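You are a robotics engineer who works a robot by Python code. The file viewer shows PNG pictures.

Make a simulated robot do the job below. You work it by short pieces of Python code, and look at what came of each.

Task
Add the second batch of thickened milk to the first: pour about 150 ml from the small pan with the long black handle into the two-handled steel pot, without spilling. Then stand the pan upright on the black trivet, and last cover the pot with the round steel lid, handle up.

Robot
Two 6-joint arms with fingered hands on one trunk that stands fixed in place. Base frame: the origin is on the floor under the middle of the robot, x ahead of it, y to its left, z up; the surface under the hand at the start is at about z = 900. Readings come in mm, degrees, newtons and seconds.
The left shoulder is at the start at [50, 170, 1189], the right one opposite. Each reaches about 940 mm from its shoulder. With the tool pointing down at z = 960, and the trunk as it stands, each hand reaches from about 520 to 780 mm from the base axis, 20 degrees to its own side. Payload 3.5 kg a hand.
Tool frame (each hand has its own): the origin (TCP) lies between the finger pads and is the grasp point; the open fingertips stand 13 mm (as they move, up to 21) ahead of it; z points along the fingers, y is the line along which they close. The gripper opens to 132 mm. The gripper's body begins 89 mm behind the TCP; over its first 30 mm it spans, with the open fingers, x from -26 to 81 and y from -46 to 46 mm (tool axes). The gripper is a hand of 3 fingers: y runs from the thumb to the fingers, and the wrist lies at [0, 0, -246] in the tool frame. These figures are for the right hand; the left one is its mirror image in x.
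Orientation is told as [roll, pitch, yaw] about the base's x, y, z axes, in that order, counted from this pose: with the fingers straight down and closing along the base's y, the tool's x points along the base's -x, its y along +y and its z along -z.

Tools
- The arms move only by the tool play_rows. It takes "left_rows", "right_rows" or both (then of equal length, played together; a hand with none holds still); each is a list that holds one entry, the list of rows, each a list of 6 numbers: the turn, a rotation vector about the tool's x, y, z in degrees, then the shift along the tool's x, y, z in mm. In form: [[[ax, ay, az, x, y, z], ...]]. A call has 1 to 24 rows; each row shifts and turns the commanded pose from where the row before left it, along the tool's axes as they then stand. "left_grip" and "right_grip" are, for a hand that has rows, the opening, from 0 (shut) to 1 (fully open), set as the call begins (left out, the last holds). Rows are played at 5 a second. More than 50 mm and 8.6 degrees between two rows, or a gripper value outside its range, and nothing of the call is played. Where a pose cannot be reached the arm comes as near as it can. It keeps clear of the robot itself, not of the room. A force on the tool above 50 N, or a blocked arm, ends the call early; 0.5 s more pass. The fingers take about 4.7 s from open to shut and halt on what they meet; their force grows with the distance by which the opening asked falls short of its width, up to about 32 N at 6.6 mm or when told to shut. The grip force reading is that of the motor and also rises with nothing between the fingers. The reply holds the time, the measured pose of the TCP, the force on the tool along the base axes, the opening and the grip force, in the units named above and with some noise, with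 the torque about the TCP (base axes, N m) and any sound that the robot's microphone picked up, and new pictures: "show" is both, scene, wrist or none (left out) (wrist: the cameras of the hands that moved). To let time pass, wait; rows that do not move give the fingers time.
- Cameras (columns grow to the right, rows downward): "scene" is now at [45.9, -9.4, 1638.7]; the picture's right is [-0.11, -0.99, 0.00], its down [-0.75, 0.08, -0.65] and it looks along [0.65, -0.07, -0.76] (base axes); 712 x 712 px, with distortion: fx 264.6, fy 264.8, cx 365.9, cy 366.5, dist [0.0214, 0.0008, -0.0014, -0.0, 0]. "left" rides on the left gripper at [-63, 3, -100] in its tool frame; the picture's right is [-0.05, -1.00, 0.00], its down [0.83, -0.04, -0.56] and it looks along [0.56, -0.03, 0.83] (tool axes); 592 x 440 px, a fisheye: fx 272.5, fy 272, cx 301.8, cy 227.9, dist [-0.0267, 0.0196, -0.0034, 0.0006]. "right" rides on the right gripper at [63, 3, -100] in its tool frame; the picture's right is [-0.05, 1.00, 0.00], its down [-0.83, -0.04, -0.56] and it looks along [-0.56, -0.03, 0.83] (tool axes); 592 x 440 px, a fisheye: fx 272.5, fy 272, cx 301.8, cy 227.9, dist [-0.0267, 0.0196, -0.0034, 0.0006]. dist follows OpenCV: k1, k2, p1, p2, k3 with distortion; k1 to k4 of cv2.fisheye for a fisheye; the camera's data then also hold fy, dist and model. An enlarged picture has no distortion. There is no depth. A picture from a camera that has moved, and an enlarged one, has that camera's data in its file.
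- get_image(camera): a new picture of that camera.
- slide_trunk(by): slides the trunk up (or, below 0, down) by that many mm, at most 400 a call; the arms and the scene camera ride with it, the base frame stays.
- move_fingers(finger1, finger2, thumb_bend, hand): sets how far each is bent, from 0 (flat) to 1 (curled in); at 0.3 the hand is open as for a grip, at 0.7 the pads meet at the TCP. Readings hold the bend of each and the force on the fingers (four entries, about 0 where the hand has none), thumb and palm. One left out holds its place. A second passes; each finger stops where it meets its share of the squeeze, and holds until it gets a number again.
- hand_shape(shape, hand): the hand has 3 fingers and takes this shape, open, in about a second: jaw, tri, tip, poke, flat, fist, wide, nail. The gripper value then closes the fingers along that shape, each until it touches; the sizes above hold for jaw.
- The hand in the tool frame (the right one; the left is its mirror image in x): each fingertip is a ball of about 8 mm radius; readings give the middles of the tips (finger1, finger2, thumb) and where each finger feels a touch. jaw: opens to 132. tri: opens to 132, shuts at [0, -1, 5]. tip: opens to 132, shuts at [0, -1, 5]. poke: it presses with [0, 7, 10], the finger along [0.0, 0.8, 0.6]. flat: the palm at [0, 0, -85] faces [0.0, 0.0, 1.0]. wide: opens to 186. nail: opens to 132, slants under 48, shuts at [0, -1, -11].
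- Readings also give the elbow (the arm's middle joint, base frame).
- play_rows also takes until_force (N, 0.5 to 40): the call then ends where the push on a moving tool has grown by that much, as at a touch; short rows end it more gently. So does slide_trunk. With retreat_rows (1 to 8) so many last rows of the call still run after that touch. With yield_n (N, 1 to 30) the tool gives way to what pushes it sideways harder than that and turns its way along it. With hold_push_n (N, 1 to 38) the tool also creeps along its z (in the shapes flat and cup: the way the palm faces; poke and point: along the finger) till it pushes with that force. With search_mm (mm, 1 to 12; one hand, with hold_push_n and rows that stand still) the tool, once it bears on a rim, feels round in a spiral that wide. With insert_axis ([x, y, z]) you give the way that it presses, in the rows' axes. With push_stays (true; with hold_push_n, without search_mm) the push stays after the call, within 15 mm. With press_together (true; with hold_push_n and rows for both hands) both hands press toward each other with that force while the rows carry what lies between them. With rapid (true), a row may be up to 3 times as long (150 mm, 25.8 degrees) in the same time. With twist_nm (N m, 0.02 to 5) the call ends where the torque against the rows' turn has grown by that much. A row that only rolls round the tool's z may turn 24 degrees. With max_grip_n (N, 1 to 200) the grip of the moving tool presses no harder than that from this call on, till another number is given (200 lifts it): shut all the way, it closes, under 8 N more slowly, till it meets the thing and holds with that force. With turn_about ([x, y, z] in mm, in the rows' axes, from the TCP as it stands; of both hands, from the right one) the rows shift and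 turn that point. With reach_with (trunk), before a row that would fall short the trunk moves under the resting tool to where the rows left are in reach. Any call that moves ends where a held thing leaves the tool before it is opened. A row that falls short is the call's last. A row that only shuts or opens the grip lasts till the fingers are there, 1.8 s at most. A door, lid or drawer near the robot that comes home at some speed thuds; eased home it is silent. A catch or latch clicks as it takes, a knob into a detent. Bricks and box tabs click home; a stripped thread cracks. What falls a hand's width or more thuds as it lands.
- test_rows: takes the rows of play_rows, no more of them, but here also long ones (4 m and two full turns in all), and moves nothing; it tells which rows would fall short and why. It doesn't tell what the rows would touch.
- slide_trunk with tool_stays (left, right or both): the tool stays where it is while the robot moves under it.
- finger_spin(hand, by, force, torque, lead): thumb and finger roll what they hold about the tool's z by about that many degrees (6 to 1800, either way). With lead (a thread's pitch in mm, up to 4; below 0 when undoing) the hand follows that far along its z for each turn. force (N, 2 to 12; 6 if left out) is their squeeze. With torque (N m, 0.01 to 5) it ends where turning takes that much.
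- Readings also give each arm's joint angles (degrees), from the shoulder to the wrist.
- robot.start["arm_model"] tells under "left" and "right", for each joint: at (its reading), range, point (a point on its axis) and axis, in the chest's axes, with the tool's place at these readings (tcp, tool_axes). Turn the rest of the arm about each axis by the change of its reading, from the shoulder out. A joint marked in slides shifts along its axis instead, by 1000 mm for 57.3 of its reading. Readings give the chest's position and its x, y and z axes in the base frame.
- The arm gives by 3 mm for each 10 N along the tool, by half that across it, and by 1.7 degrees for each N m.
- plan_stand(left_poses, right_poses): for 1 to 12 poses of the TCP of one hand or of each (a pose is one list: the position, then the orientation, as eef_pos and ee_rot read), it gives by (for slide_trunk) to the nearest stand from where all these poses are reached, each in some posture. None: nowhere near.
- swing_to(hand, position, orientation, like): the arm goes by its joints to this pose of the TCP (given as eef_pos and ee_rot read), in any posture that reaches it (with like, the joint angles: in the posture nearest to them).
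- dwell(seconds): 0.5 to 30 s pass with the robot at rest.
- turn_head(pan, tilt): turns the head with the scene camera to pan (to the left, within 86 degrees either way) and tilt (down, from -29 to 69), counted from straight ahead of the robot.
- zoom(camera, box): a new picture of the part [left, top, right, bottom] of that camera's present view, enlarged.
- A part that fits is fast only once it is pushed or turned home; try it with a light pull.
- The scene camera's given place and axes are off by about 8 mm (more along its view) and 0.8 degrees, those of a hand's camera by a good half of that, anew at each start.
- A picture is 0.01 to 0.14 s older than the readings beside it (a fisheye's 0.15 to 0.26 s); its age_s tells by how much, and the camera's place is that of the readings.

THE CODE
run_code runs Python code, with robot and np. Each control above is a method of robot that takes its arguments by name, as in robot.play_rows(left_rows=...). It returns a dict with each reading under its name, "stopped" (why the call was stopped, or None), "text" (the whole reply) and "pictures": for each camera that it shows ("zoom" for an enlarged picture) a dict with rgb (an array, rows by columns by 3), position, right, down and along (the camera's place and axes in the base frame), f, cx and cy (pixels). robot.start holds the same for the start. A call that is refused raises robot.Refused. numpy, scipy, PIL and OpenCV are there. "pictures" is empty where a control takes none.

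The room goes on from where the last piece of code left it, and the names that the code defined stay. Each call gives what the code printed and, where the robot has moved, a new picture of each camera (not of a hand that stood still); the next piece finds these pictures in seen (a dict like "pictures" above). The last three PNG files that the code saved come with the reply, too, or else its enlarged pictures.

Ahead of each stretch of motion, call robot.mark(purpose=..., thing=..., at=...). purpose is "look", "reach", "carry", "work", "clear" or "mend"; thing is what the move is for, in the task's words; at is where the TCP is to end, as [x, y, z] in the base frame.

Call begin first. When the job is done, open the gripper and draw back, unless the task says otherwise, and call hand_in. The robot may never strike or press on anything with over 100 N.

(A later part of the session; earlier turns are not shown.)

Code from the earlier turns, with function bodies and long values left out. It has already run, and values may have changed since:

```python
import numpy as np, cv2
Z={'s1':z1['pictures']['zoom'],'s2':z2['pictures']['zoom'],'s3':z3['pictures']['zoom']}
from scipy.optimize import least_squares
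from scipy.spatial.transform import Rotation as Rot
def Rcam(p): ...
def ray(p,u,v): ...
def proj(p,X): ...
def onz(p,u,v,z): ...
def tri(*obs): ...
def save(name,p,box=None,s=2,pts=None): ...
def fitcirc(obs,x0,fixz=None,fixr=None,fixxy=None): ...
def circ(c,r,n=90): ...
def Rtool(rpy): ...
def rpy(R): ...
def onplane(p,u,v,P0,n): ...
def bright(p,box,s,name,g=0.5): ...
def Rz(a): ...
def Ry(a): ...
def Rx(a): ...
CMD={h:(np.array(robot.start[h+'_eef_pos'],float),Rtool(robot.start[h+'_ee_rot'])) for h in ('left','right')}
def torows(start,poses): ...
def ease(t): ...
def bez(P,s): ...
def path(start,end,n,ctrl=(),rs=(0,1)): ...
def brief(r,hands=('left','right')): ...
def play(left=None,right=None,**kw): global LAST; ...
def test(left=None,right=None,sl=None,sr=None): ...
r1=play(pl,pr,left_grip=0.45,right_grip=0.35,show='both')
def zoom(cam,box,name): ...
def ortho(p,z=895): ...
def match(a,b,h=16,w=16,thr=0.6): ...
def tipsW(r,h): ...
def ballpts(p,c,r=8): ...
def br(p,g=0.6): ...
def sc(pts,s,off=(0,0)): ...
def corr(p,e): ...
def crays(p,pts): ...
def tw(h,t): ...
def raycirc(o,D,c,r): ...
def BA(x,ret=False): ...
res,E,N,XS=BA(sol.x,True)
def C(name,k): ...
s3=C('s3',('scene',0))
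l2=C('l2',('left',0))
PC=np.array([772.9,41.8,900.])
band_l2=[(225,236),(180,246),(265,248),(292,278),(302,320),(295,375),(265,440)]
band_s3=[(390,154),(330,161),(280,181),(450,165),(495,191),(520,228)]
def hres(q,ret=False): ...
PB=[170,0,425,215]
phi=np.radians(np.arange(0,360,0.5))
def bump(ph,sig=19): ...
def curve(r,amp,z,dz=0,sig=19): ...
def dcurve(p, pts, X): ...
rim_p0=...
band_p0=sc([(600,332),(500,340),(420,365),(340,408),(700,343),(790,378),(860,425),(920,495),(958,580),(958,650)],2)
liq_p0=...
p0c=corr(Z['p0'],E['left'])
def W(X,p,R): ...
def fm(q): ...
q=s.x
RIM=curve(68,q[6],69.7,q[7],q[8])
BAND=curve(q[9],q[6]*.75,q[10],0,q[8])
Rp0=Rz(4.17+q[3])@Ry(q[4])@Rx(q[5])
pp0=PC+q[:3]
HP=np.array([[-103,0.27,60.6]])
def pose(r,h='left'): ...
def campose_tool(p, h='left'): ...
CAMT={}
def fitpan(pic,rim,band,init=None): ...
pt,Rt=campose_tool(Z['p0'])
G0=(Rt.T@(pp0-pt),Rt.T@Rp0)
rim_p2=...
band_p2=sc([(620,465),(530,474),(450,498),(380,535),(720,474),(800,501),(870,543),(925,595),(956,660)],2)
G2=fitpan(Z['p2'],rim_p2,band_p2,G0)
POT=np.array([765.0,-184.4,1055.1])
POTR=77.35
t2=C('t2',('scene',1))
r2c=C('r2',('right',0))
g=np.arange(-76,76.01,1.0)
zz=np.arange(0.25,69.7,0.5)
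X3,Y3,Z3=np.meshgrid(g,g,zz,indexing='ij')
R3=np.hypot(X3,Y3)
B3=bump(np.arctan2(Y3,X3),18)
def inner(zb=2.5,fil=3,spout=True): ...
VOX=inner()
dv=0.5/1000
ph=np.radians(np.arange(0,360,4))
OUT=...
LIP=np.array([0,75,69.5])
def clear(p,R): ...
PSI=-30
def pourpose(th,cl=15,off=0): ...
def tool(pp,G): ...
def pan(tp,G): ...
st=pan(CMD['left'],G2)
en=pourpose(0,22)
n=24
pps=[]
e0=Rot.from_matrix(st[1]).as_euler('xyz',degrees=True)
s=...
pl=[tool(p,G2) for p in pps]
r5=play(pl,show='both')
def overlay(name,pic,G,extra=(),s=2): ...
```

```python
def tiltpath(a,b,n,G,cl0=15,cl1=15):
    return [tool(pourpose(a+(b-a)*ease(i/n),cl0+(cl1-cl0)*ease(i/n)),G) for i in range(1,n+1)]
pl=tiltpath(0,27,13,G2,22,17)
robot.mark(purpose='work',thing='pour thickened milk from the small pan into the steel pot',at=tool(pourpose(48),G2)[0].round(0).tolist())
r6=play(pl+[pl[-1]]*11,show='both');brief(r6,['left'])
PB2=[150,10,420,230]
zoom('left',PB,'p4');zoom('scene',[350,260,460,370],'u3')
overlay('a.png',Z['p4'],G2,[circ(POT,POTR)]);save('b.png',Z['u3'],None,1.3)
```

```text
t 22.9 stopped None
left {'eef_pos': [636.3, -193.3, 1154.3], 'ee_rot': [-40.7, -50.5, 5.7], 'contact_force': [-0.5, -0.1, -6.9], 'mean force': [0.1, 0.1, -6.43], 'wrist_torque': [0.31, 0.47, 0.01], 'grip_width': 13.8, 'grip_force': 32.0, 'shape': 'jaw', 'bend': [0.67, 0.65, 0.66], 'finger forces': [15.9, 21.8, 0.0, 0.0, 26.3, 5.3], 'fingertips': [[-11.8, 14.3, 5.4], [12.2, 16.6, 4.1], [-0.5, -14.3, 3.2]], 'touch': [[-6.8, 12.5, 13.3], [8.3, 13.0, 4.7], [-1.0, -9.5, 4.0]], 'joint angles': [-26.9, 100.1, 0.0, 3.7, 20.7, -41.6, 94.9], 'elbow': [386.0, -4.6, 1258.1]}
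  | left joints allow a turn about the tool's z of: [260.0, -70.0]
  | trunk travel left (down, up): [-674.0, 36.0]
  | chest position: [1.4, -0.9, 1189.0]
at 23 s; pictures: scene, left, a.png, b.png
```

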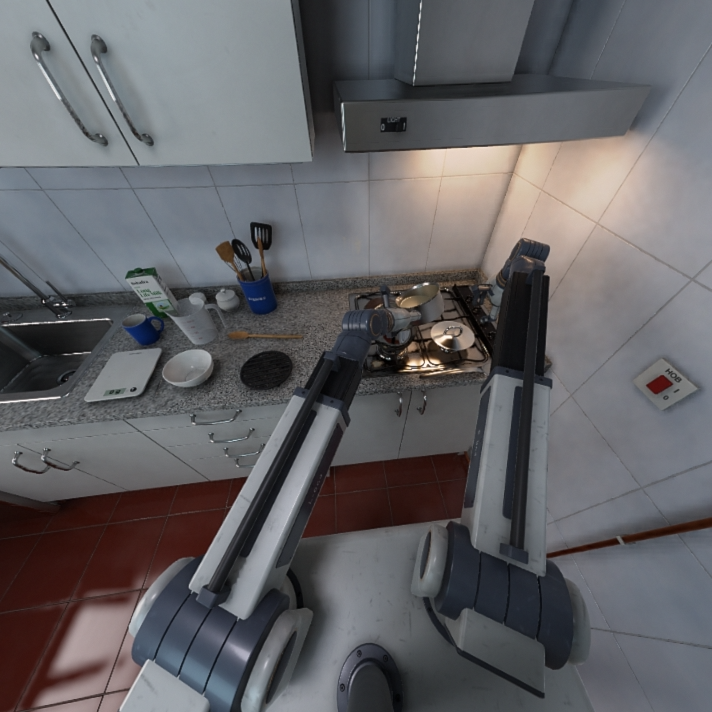

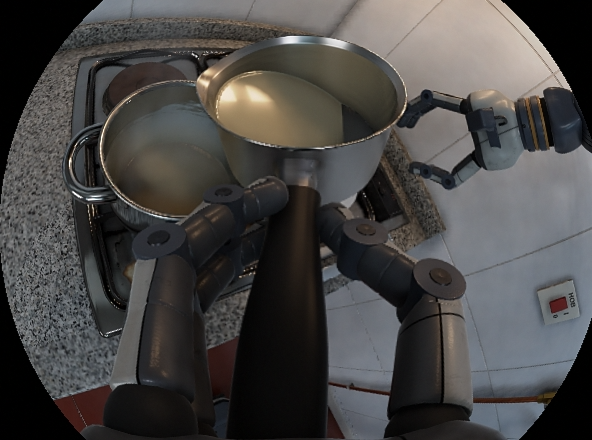

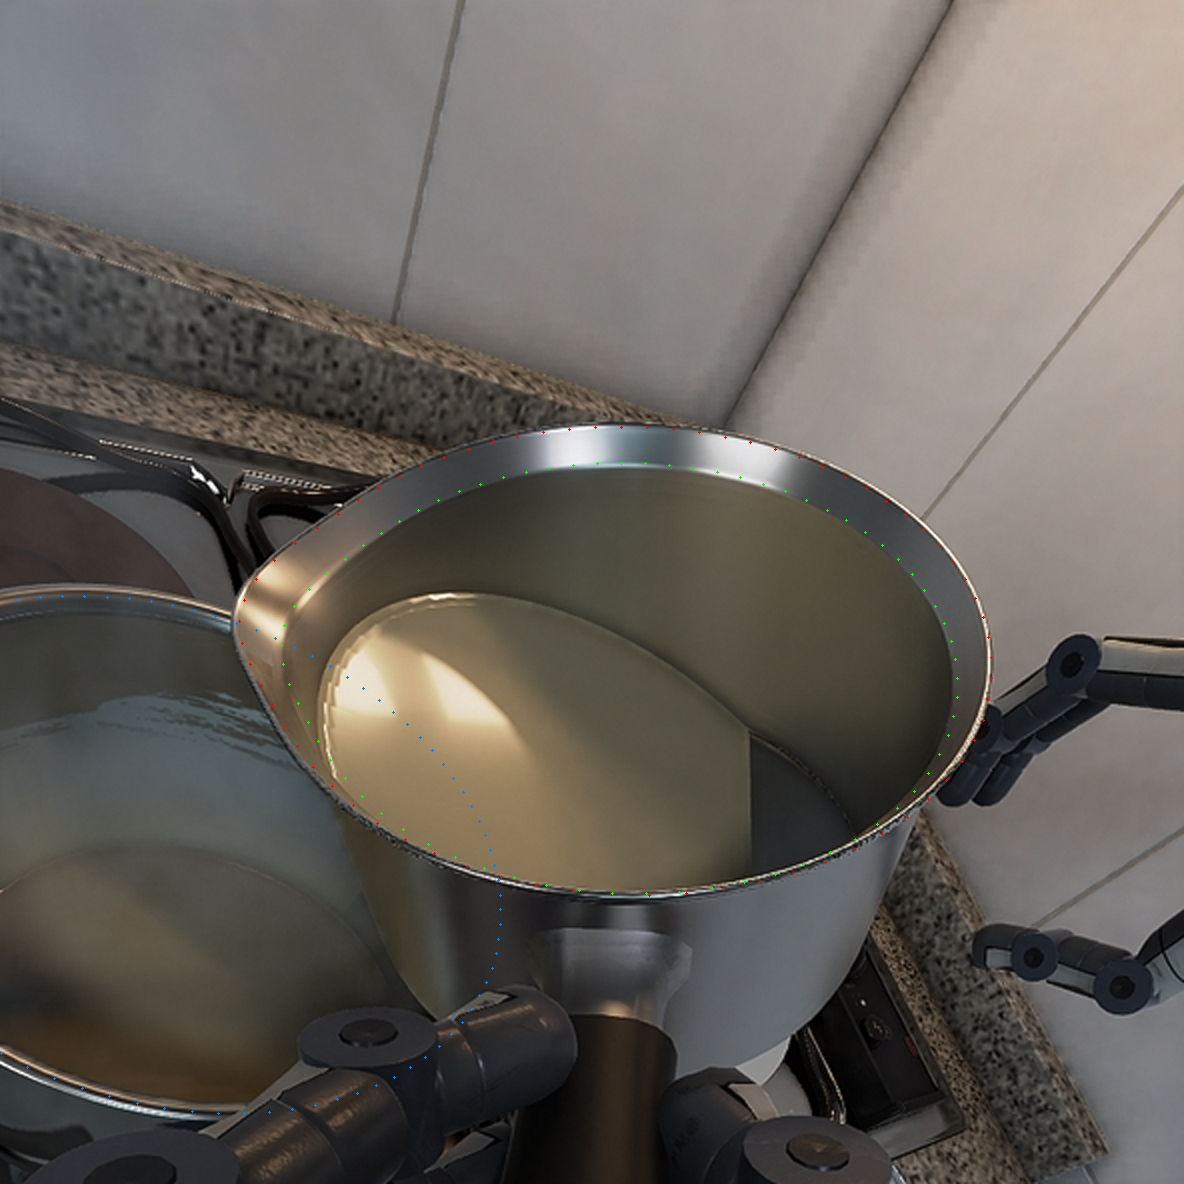

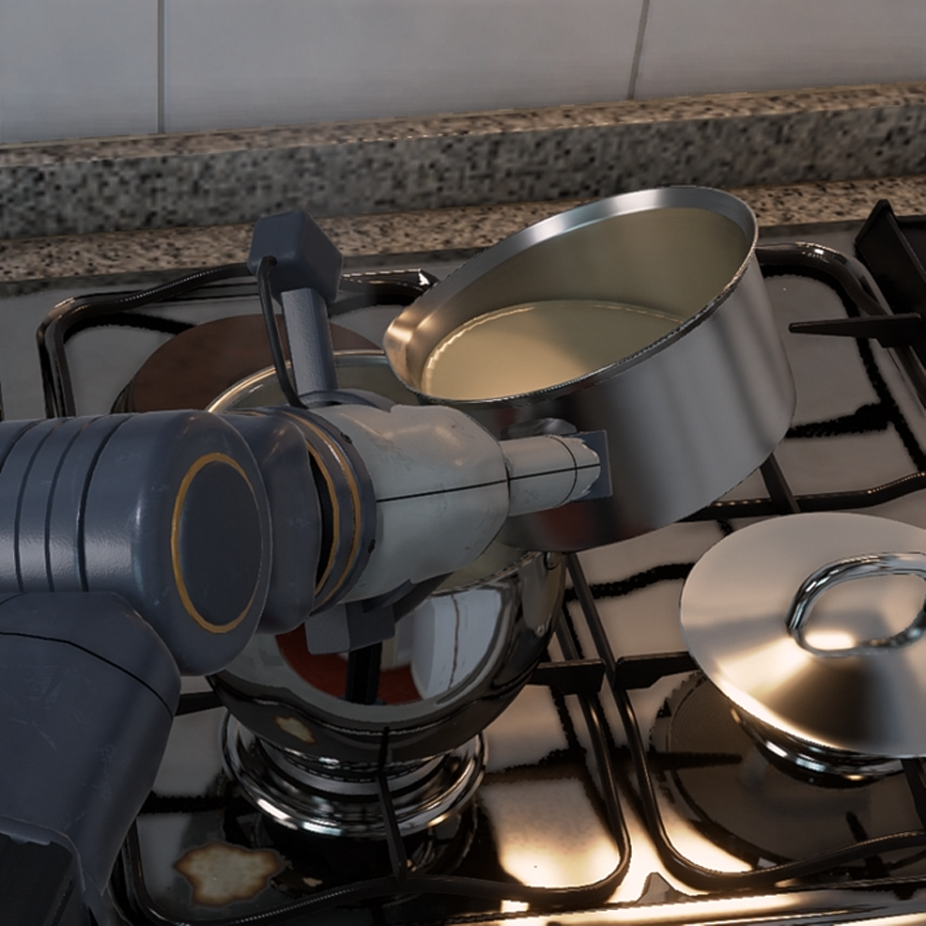

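```python
rim_p4=sc([(610,422),(520,431),(430,456),(340,502),(280,547),(245,580),(232,610),(231,635),(245,672),(280,730),(330,794),(400,843),(500,886),(620,903),(720,896),(810,871),(890,827),(955,766),(985,715),(993,655),(972,585),(920,520),(850,476),(770,443),(700,427)],2)
band_p4=sc([(615,467),(530,475),(450,498),(380,533),(720,477),(800,504),(870,547),(925,601),(951,665)],2)
G4=fitpan(Z['p4'],rim_p4,band_p4,G2)
def panrays(pic,G,pts):
    pc=corr(pic,E['left']);p,R=pan(campose_tool(pic),G)
    return R.T@(pc['position']-p),np.array([R.T@ray(pc,*uv)[1] for uv in pts]),R.T@[0,0,1]
def onwall(o,D,r=63.4):
    a=(D[:,:2]**2).sum(1);b=D[:,:2]@o[:2];c=o[:2]@o[:2]-r*r
    t=(-b+np.sqrt(b*b-a*c))/a;return o+t[:,None]*D
o,D,n=panrays(Z['p4'],G4,sc([(752,732),(790,756),(825,790),(852,833)],2));print('floor edge',onwall(o,D),onwall(o,D,62.4)[:,2])
def volume(pic,G,wall,floor,zb=2.5,vox=None):
    vox=VOX if vox is None else vox
    o,D,n=panrays(pic,G,wall);Xw=onwall(o,D);hw=Xw@n
    print('tilt',np.degrees(np.arccos(n[2])).round(1),'n',n,'wall h',hw)
    out=[(vox@n<np.nanmean(hw)).sum()*dv]
    if floor:
        o,D,n=panrays(pic,G,floor);Xf=o+D*((zb-o[2])/D[:,2])[:,None];hf=Xf@n;print('floor h',hf,Xf[:,1])
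        out.append((vox@n<hf.mean()).sum()*dv)
    print('V',np.array(out));return out
VOXC=inner(2.5,2,False)
wall4=sc([(400,601),(440,593),(480,594),(540,604),(600,627),(660,660),(710,695),(745,726)],2);floor4=sc([(750,740),(751,800),(751,865)],2)
volume(Z['p4'],G4,wall4,floor4,vox=VOXC)
rim_p3=sc([(630,423),(520,433),(430,460),(340,507),(280,553),(250,580),(238,610),(240,645),(280,720),(330,787),(400,839),(500,884),(620,903),(720,897),(810,873),(890,831),(955,772),(990,717),(998,660),(977,587),(920,519),(850,475),(770,442),(700,428)],2)
band_p3=sc([(620,467),(530,476),(450,501),(720,476),(800,503),(870,545),(925,597),(957,665)],2)
G3=fitpan(Z['p3'],rim_p3,band_p3,G2)
volume(Z['p3'],G3,sc([(620,640),(550,646),(480,671),(420,712),(700,648),(770,674),(830,717),(872,770)],2),None,vox=VOXC)
volume(Z['p0'],G0,liq_p0[:-2],None,vox=VOXC)
# pot level before
potliq_t2=sc([(320,557),(370,538),(430,526),(490,522),(560,527),(630,545),(690,573)],1.5)
potliq_p4=sc([(10,885),(60,860),(110,847),(170,845),(240,857),(300,885),(350,925)],2)
p4c=corr(Z['p4'],E['left'])
print('pot milk',fitcirc([(t2,potliq_t2),(p4c,potliq_p4),(r2c,[(300,290),(250,281),(215,252),(350,280),(385,248)])],[765,-184,960,70],fixxy=POT[:2]))
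```

```text
rms 0.43 change [ 0.23  0.82 -0.36  0.04  0.06  0.36] grip pt [0.91 2.23 4.62] tail [ 26.13   5.48 -87.51] world [ 717.34 -269.55 1094.18] [-26.7    0.2  -29.59]
floor edge [[ 52.78 -35.12   5.29]
 [ 43.88 -45.76   5.15]
 [ 31.45 -55.05   4.9 ]
 [ 15.73 -61.42   5.02]] [6.15 6.13 6.11 6.74]
tilt 26.7 n [-0.   -0.45  0.89] wall h [20.38 20.4  20.18 20.35 20.02 19.8  20.01 20.07]
floor h [17.78 17.8  17.7 ] [-34.99 -34.86 -34.45]
V [260.98 232.27]
rms 0.43 change [ 0.29 -0.17 -0.14  0.06  0.09 -0.01] grip pt [0.91 1.89 4.86] tail [ 26.08   5.74 -87.26] world [ 727.   -249.88 1079.3 ] [  0.26   0.2  -29.75]
code21:15: RuntimeWarning: invalid value encountered in arccos
  print('tilt',np.degrees(np.arccos(n[2])).round(1),'n',n,'wall h',hw)
tilt nan n [-0.  0.  1.] wall h [23.57 23.97 23.58 23.34 23.76 23.39 22.81 23.02]
V [263.87]
tilt nan n [-0. -0.  1.] wall h [23.82 23.84 23.81 24.24 23.49 23.69 23.29 22.89 23.51]
V [266.59]
pot milk (array([ 765. , -184.4,  955.3]), np.float64(73.9), 0.76)
at 23 s; pictures: none, as the robot has not moved
```

```python
VOXC=inner(5.2,0.6,False)
volume(Z['p4'],G4,wall4,floor4,5.2,VOXC);volume(Z['p0'],G0,liq_p0[:-2],None,vox=VOXC)
pl=tiltpath(27,49,24,G4,17,14)
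r7=play(pl,show='both');brief(r7,['left'])
zoom('left',PB,'p5');zoom('scene',[350,260,460,370],'u4')
overlay('a.png',Z['p5'],G4);save('b.png',Z['u4'],None,1.3);save('c.png',r7['pictures']['left'],[60,0,440,260],2.5)
```

```text
tilt 26.7 n [-0.   -0.45  0.89] wall h [20.38 20.4  20.18 20.35 20.02 19.8  20.01 20.07]
floor h [19.98 20.01 19.9 ] [-34.5  -34.38 -33.96]
V [234.23 232.17]
tilt nan n [-0. -0.  1.] wall h [23.82 23.84 23.81 24.24 23.49 23.69 23.29 22.89 23.51]
V [235.26]
t 28.2 stopped None
left {'eef_pos': [645.0, -178.4, 1158.7], 'ee_rot': [-63.1, -35.0, 21.1], 'contact_force': [0.0, -0.2, -5.3], 'wrist_torque': [0.32, 0.39, -0.01], 'grip_width': 14.3, 'grip_force': 31.9, 'shape': 'jaw', 'bend': [0.67, 0.65, 0.66], 'finger forces': [17.7, 23.1, 0.0, 0.0, 25.0, 4.3], 'fingertips': [[-11.8, 14.3, 5.4], [12.2, 16.6, 4.1], [-0.5, -14.3, 3.2]], 'touch': [[-7.0, 11.8, 12.1], [7.8, 13.6, 3.8], [-0.4, -8.1, 3.4]], 'joint angles': [-20.0, 97.2, 0.0, 3.9, 47.1, -43.1, 90.3], 'elbow': [409.3, 38.5, 1238.6]}
  | left joints allow a turn about the tool's z of: [260.0, -80.0]
  | trunk travel left (down, up): [-674.0, 36.0]
  | chest position: [1.4, -0.8, 1189.0]
at 28 s; pictures: scene, left, a.png, b.png, c.png
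```

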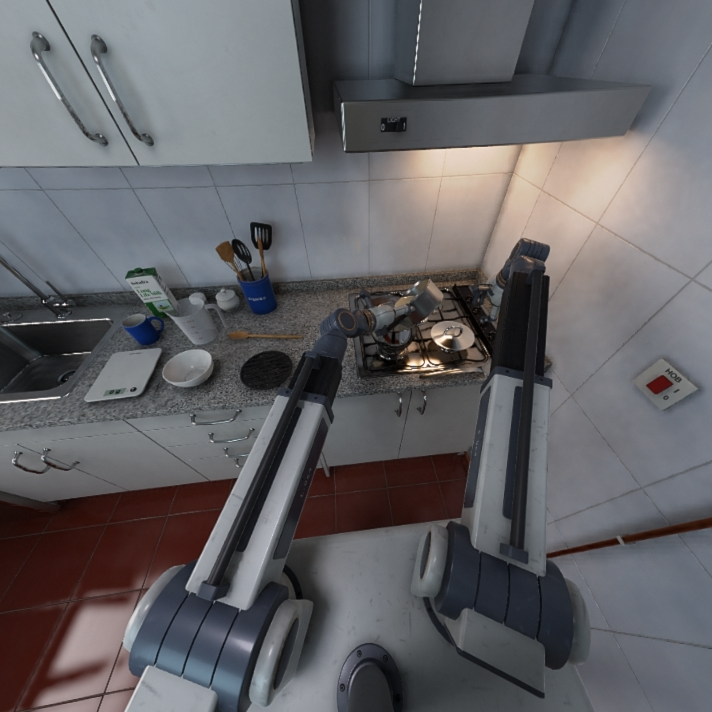

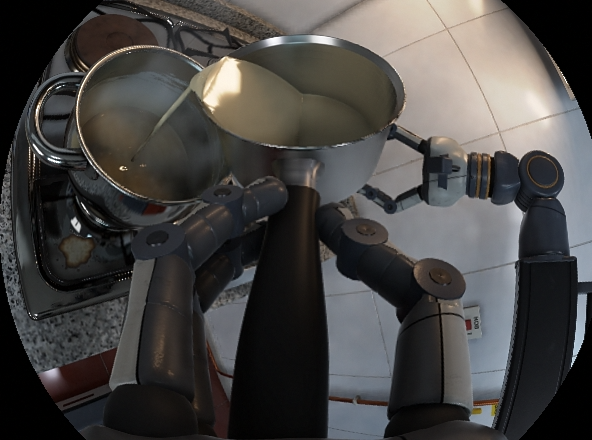

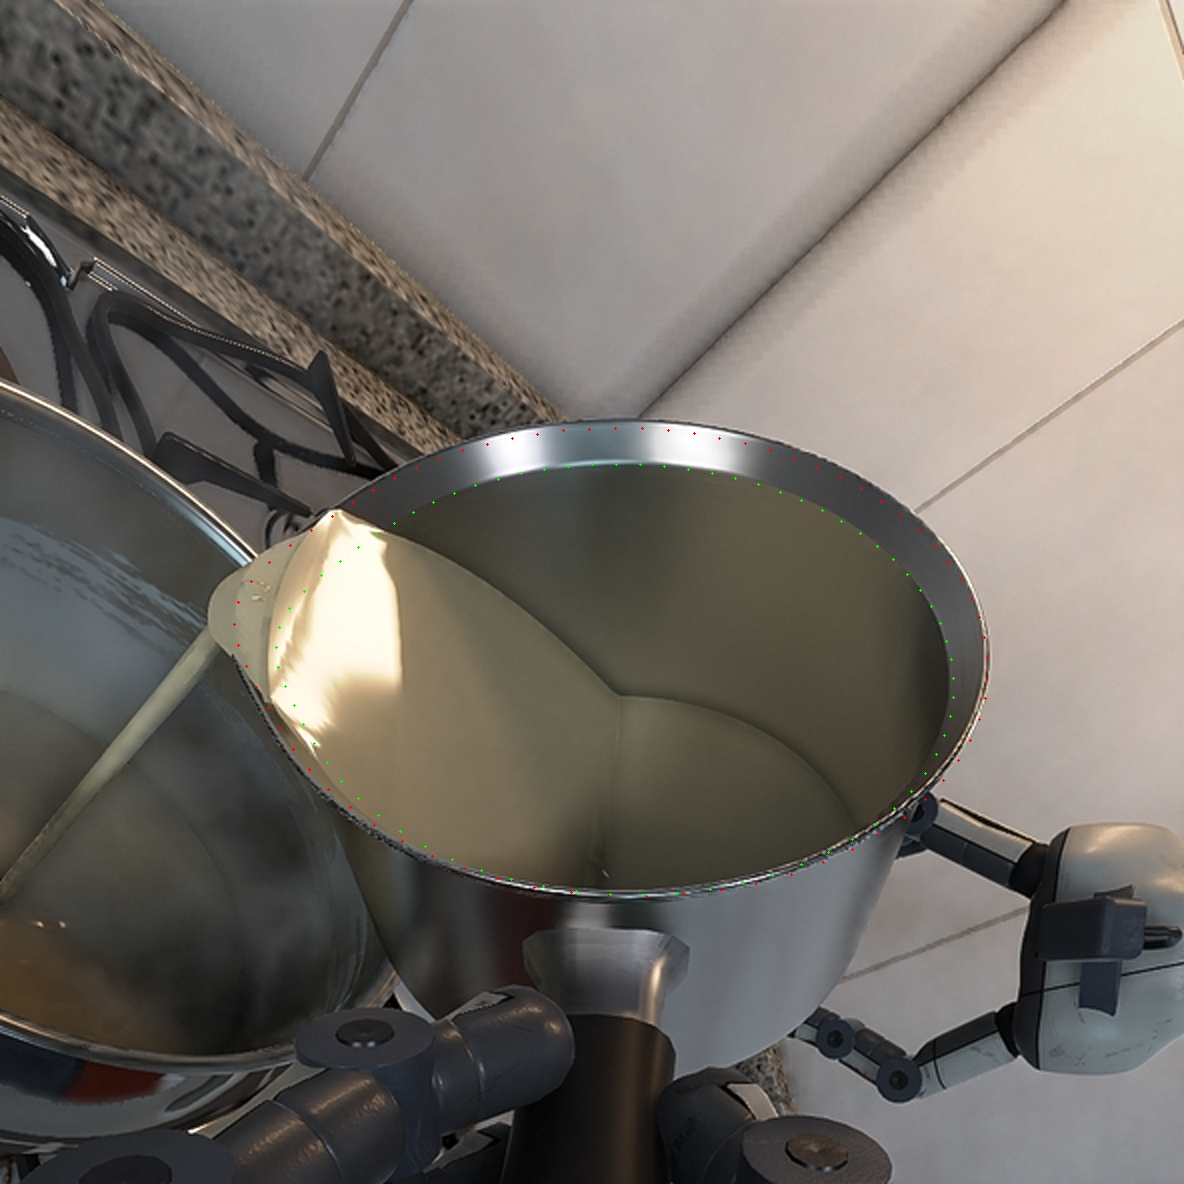

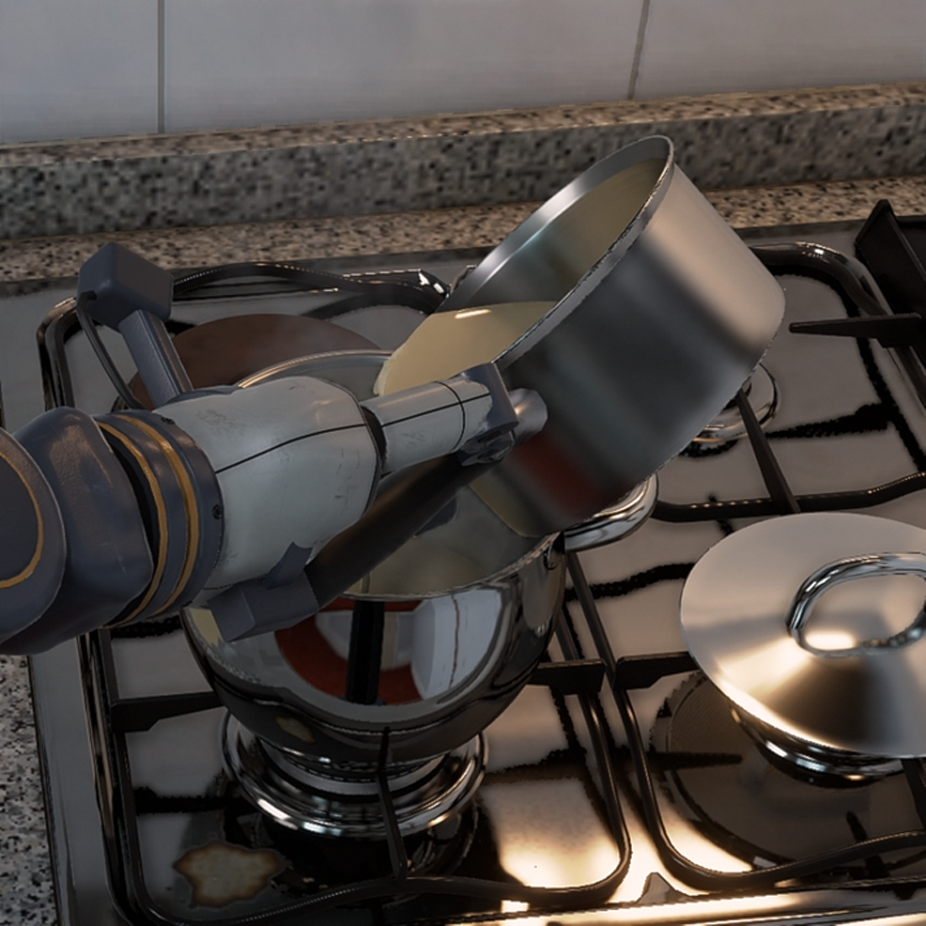

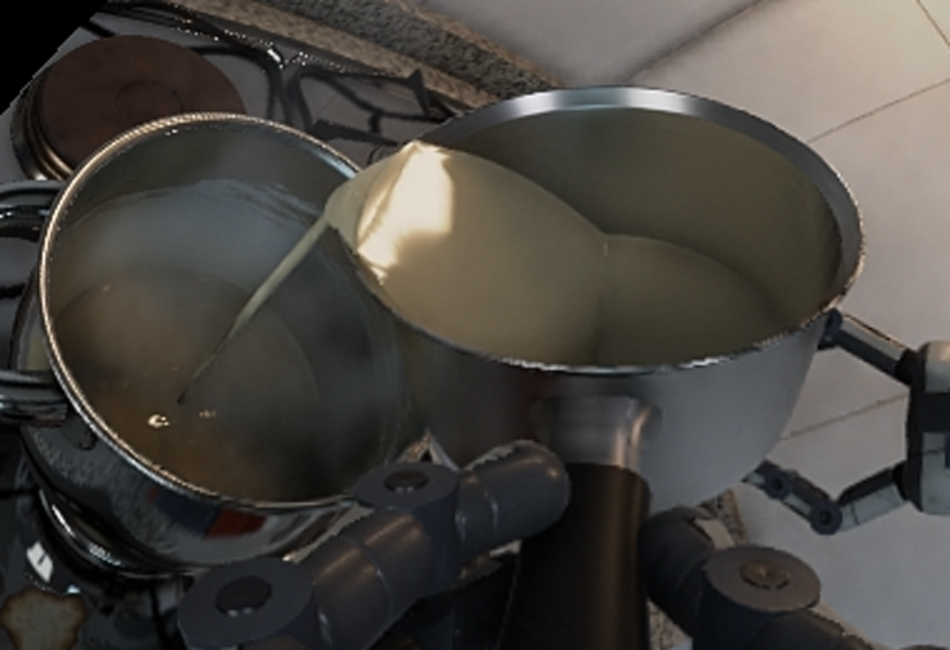

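```python
rr=zoom('left',PB,'p6');print(rr['text'])
rim_p5=sc([(620,418),(520,427),(430,453),(360,486),(280,730),(330,793),(400,842),(500,885),(620,901),(720,894),(810,868),(890,823),(955,759),(983,708),(990,650),(970,583),(920,517),(850,472),(770,439),(700,423)],2)
band_p5=sc([(615,462),(530,470),(450,494),(720,472),(800,500),(870,543),(925,600),(948,660)],2)
G5=fitpan(Z['p5'],rim_p5,band_p5,G4)
volume(Z['p5'],G5,sc([(400,538),(450,563),(500,595),(550,634),(600,678)],2),sc([(620,705),(619,760),(616,830)],2),5.2,VOXC)
overlay('a.png',Z['p6'],G5)
for th in range(46,68,2):
    n=np.array([0,-np.sin(np.radians(th)),np.cos(np.radians(th))]);h=VOXC@n
    print(th,(n@LIP).round(1),[round((h<n@LIP+d).sum()*dv) for d in (0,2,4,6,8,10)])
```

```text
1.53 times; it has an f, cx and cy of its own
rms 0.42 change [-0.67  0.09  1.53 -0.18 -0.53  0.48] grip pt [1.35 1.62 6.13] tail [ 27.41   4.15 -85.79] world [ 715.85 -273.21 1110.52] [-49.21   0.2  -28.95]
tilt 49.2 n [-0.   -0.76  0.65] wall h [1.   0.4  0.12 0.01 0.45]
floor h [1.12 1.69 2.01] [2.72 2.07 1.79]
V [170.61 181.42]
46 -5.7 [104, 117, 133, 149, 166, 184]
48 -9.2 [90, 103, 117, 132, 149, 166]
50 -12.8 [78, 90, 103, 117, 132, 149]
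52 -16.3 [67, 78, 90, 103, 118, 133]
54 -19.8 [57, 67, 79, 91, 104, 119]
56 -23.3 [48, 58, 68, 80, 92, 106]
58 -26.8 [40, 49, 58, 69, 81, 94]
60 -30.2 [33, 41, 50, 60, 70, 82]
62 -33.6 [27, 34, 42, 51, 61, 72]
64 -36.9 [21, 27, 34, 43, 52, 63]
66 -40.2 [16, 22, 28, 35, 44, 54]
at 28 s; pictures: a.png
```

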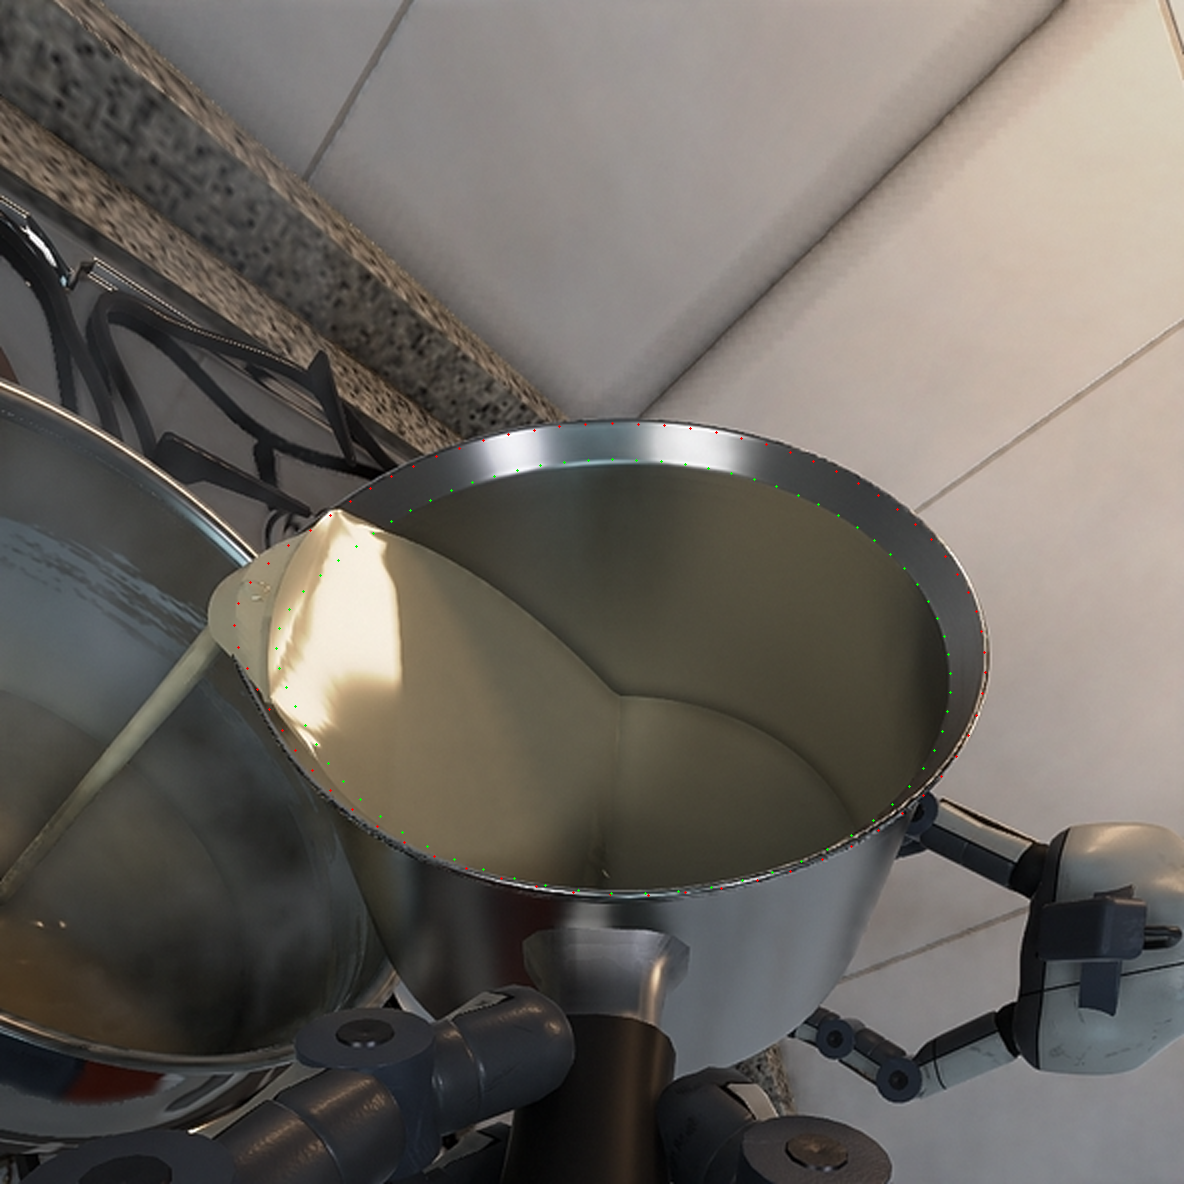

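```python
from scipy.optimize import brentq
THS=np.arange(20,68,2.);TAB=[]
Vs=np.arange(5,260,5.)
for th in THS:
    n=np.array([0,-np.sin(np.radians(th)),np.cos(np.radians(th))]);h=np.sort(VOXC[::7]@n);TAB.append(h[(Vs/dv/7).astype(int)]-n@LIP)
from scipy.interpolate import RectBivariateSpline
HF=RectBivariateSpline(THS,Vs,np.array(TAB))
def sim(segs,k,ex,h0,V=233.):
    out=[]
    for a,b,T in segs:
        m=max(1,int(T/0.05))
        for i in range(m):
            H=HF(a+(b-a)*ease((i+.5)/m),V)[0,0]-h0
            if H>0:V-=k*(H/10)**ex*T/m
        out.append(V)
    return out
past=[(27,49.2,4.8),(49.2,49.2,0.05)]
for ex in (1.5,2.5,3.5):
    for h0 in (0,2.5,5):
        k=brentq(lambda k:sim(past,k,ex,h0)[-1]-173,1,900)
        print(ex,h0,round(k),[np.round(sim([(49.2,49.2,2.95),(49.2,t,1.6),(t,t,2.95),(t,25,1.6)],k,ex,h0,173)) for t in (52,54)])
```

```text
1.5 0 19 [array([125., 108.,  88.,  87.]), array([125., 105.,  79.,  78.])]
1.5 2.5 28 [array([129., 114.,  96.,  96.]), array([129., 110.,  87.,  86.])]
1.5 5 44 [array([135., 122., 107., 107.]), array([135., 117.,  96.,  95.])]
2.5 0 16 [array([133., 119., 101., 100.]), array([133., 115.,  91.,  90.])]
2.5 2.5 28 [array([137., 125., 108., 108.]), array([137., 120.,  98.,  97.])]
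2.5 5 57 [array([143., 132., 117., 117.]), array([143., 125., 105., 105.])]
3.5 0 13 [array([138., 126., 110., 109.]), array([138., 121.,  99.,  98.])]
3.5 2.5 27 [array([143., 131., 116., 116.]), array([143., 125., 105., 104.])]
3.5 5 72 [array([149., 138., 124., 123.]), array([149., 130., 111., 111.])]
at 28 s; pictures: none, as the robot has not moved
```

```python
pl=tiltpath(49,53,8,G4,14,14)
r8=play(pl,show='wrist');brief(r8,['left'])
zoom('left',PB,'p7')
overlay('a.png',Z['p7'],G5)
```

```text
t 29.8 stopped None
left {'eef_pos': [645.3, -173.6, 1157.6], 'ee_rot': [-65.9, -32.3, 22.8], 'contact_force': [0.3, -0.1, -6.8], 'wrist_torque': [0.33, 0.38, -0.02], 'grip_width': 14.3, 'grip_force': 32.0, 'shape': 'jaw', 'bend': [0.67, 0.65, 0.66], 'finger forces': [18.0, 23.0, 0.0, 0.0, 25.0, 4.1], 'fingertips': [[-11.8, 14.3, 5.4], [12.2, 16.6, 4.1], [-0.5, -14.3, 3.2]], 'touch': [[-7.3, 12.3, 13.2], [8.3, 12.7, 4.4], [0.1, -7.7, 3.6]], 'joint angles': [-18.9, 96.4, 0.0, 3.9, 51.6, -43.4, 89.4], 'elbow': [417.3, 44.3, 1230.3]}
  | left joints allow a turn about the tool's z of: [260.0, -80.0]
  | trunk travel left (down, up): [-674.0, 36.0]
  | chest position: [1.3, -0.7, 1189.0]
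at 30 s; pictures: scene, left, a.png
```

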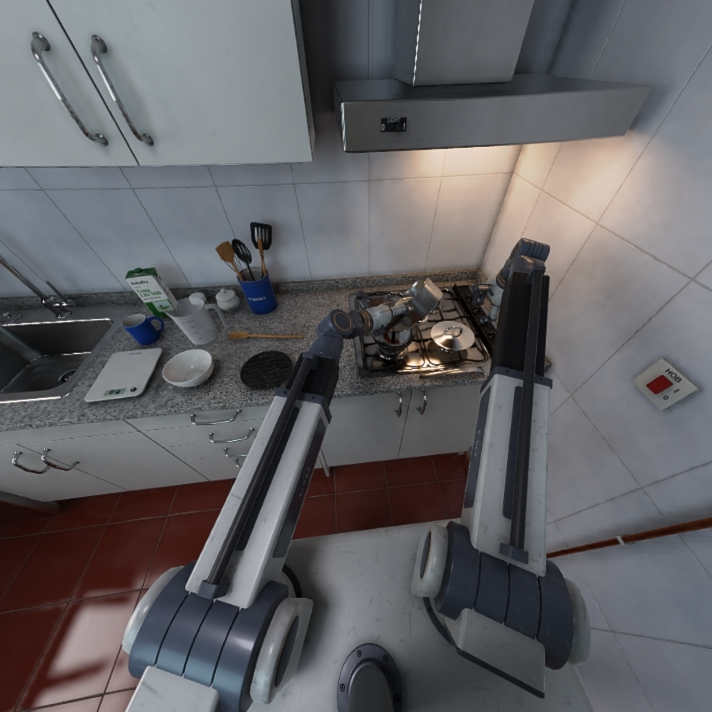

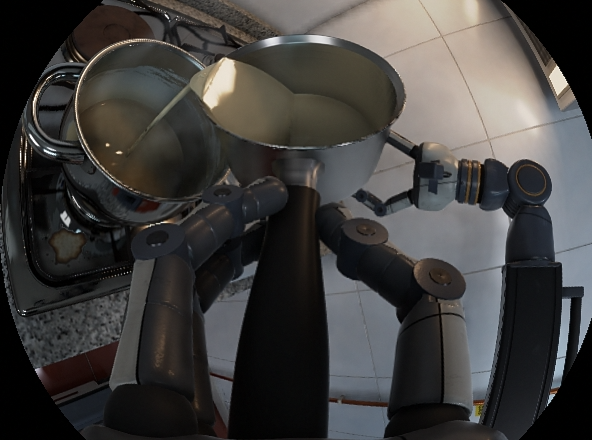

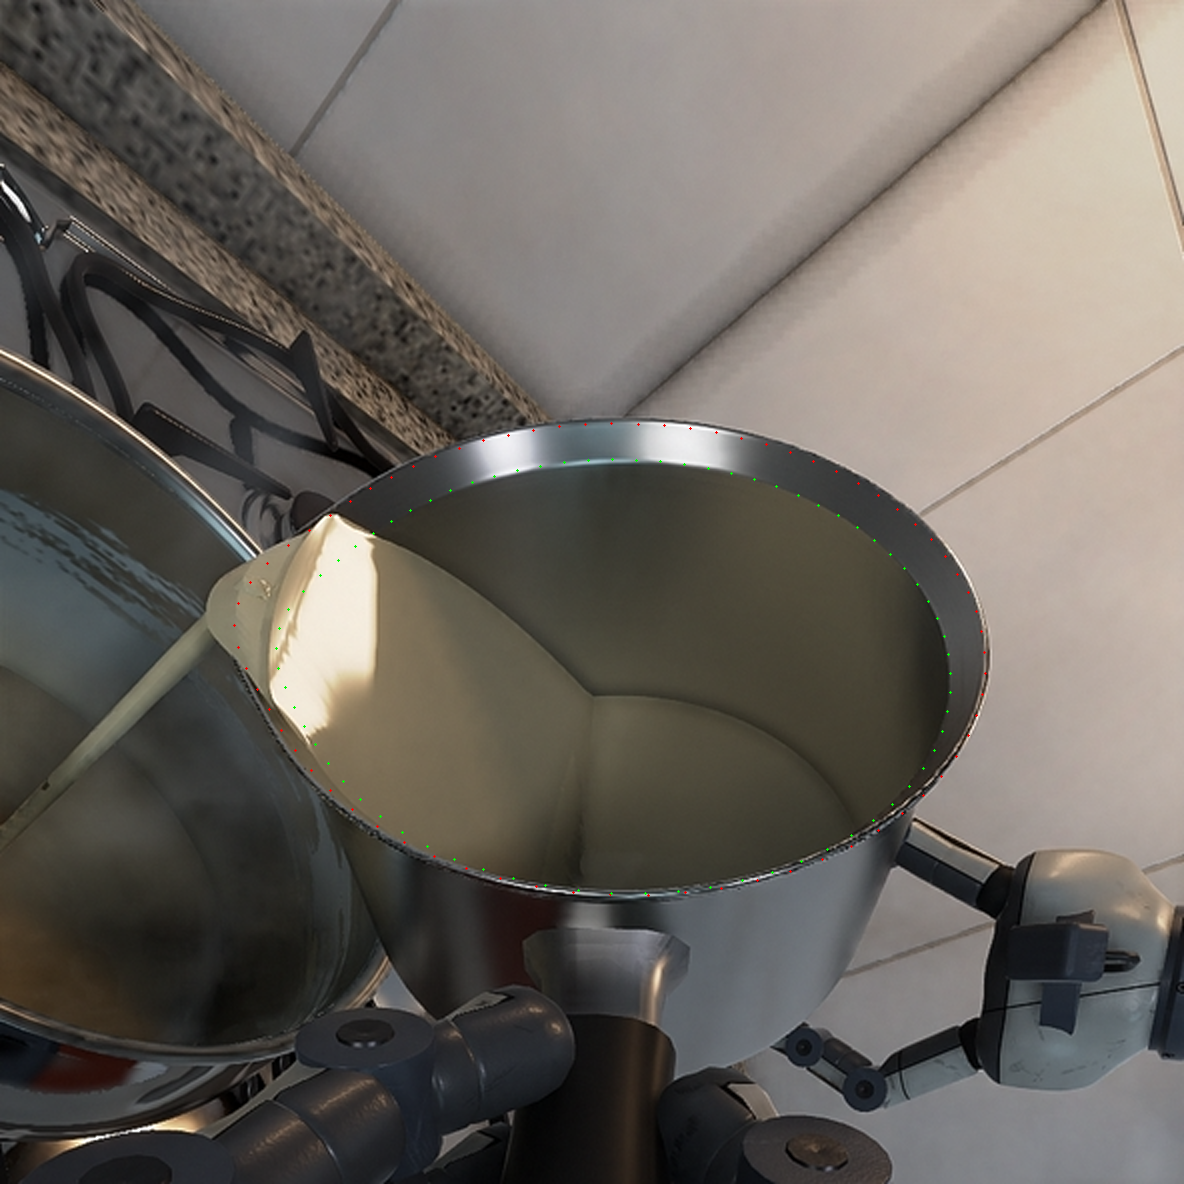

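```python
v7=volume(Z['p7'],G5,sc([(400,546),(450,574),(500,609),(550,654),(585,688)],2),sc([(594,705),(589,760),(583,830)],2),5.2,VOXC)
for ex in (1.5,2.5,3.5):
    for h0 in (0,2.5,5):
        k=brentq(lambda k:sim(past,k,ex,h0)[-1]-173,1,900)
        k2=brentq(lambda k:sim([(49.2,53,1.6)],k,ex,h0,173)[-1]-(v7[0]+2),1,900)
        print(ex,h0,round(k),round(k2),[np.round(sim([(53,t,T),(t,t,0.3),(t,25,1.6)],k2,ex,h0,v7[0]+2)) for t,T in ((58,2),(59,2.4),(60,2.8))])
```

```text
tilt 52.9 n [-0.  -0.8  0.6] wall h [-5.16 -5.48 -5.43 -5.69 -5.46]
floor h [-5.18 -5.29 -5.35] [10.31 10.49 10.61]
V [145.93 147.35]
1.5 0 19 11 [array([115., 110., 104.]), array([108., 103.,  98.]), array([101.,  96.,  91.])]
1.5 2.5 28 16 [array([114., 109., 105.]), array([107., 103.,  98.]), array([101.,  96.,  91.])]
1.5 5 44 24 [array([114., 109., 105.]), array([107., 102.,  98.]), array([100.,  95.,  92.])]
2.5 0 16 9 [array([114., 109., 105.]), array([107., 102.,  98.]), array([100.,  95.,  91.])]
2.5 2.5 28 15 [array([113., 108., 105.]), array([106., 102.,  98.]), array([99., 95., 92.])]
2.5 5 57 31 [array([113., 108., 105.]), array([106., 101.,  98.]), array([99., 94., 92.])]
3.5 0 13 7 [array([113., 108., 105.]), array([106., 101.,  98.]), array([99., 95., 92.])]
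3.5 2.5 27 15 [array([112., 108., 105.]), array([105., 101.,  98.]), array([98., 94., 92.])]
3.5 5 72 39 [array([112., 108., 106.]), array([105., 101.,  99.]), array([98., 94., 92.])]
at 30 s; pictures: none, as the robot has not moved
```

```python
pl=tiltpath(53,59.5,13,G4,14,14)
r9=play(pl,show='wrist');brief(r9,['left'])
zoom('left',PB,'p8');zoom('left',[50,20,240,210],'p8b')
overlay('a.png',Z['p8'],G5);save('b.png',br(Z['p8b']),None,2)
```

```text
t 32.5 stopped None
left {'eef_pos': [650.4, -168.4, 1158.9], 'ee_rot': [-70.4, -27.2, 24.6], 'contact_force': [-0.6, 0.7, -4.0], 'wrist_torque': [0.32, 0.33, 0.0], 'grip_width': 14.3, 'grip_force': 32.2, 'shape': 'jaw', 'bend': [0.67, 0.65, 0.66], 'finger forces': [18.9, 22.6, 0.0, 0.0, 25.2, 3.5], 'fingertips': [[-11.8, 14.3, 5.4], [12.2, 16.6, 4.1], [-0.5, -14.3, 3.2]], 'touch': [[-6.7, 11.6, 12.1], [7.9, 12.5, 3.9], [0.6, -7.8, 4.2]], 'joint angles': [-17.0, 95.1, 0.0, 4.0, 59.0, -44.6, 87.9], 'elbow': [423.8, 54.4, 1224.6]}
  | left joints allow a turn about the tool's z of: [260.0, -80.0]
  | trunk travel left (down, up): [-674.0, 36.0]
  | chest position: [1.3, -0.7, 1189.0]
at 33 s; pictures: scene, left, a.png, b.png
```

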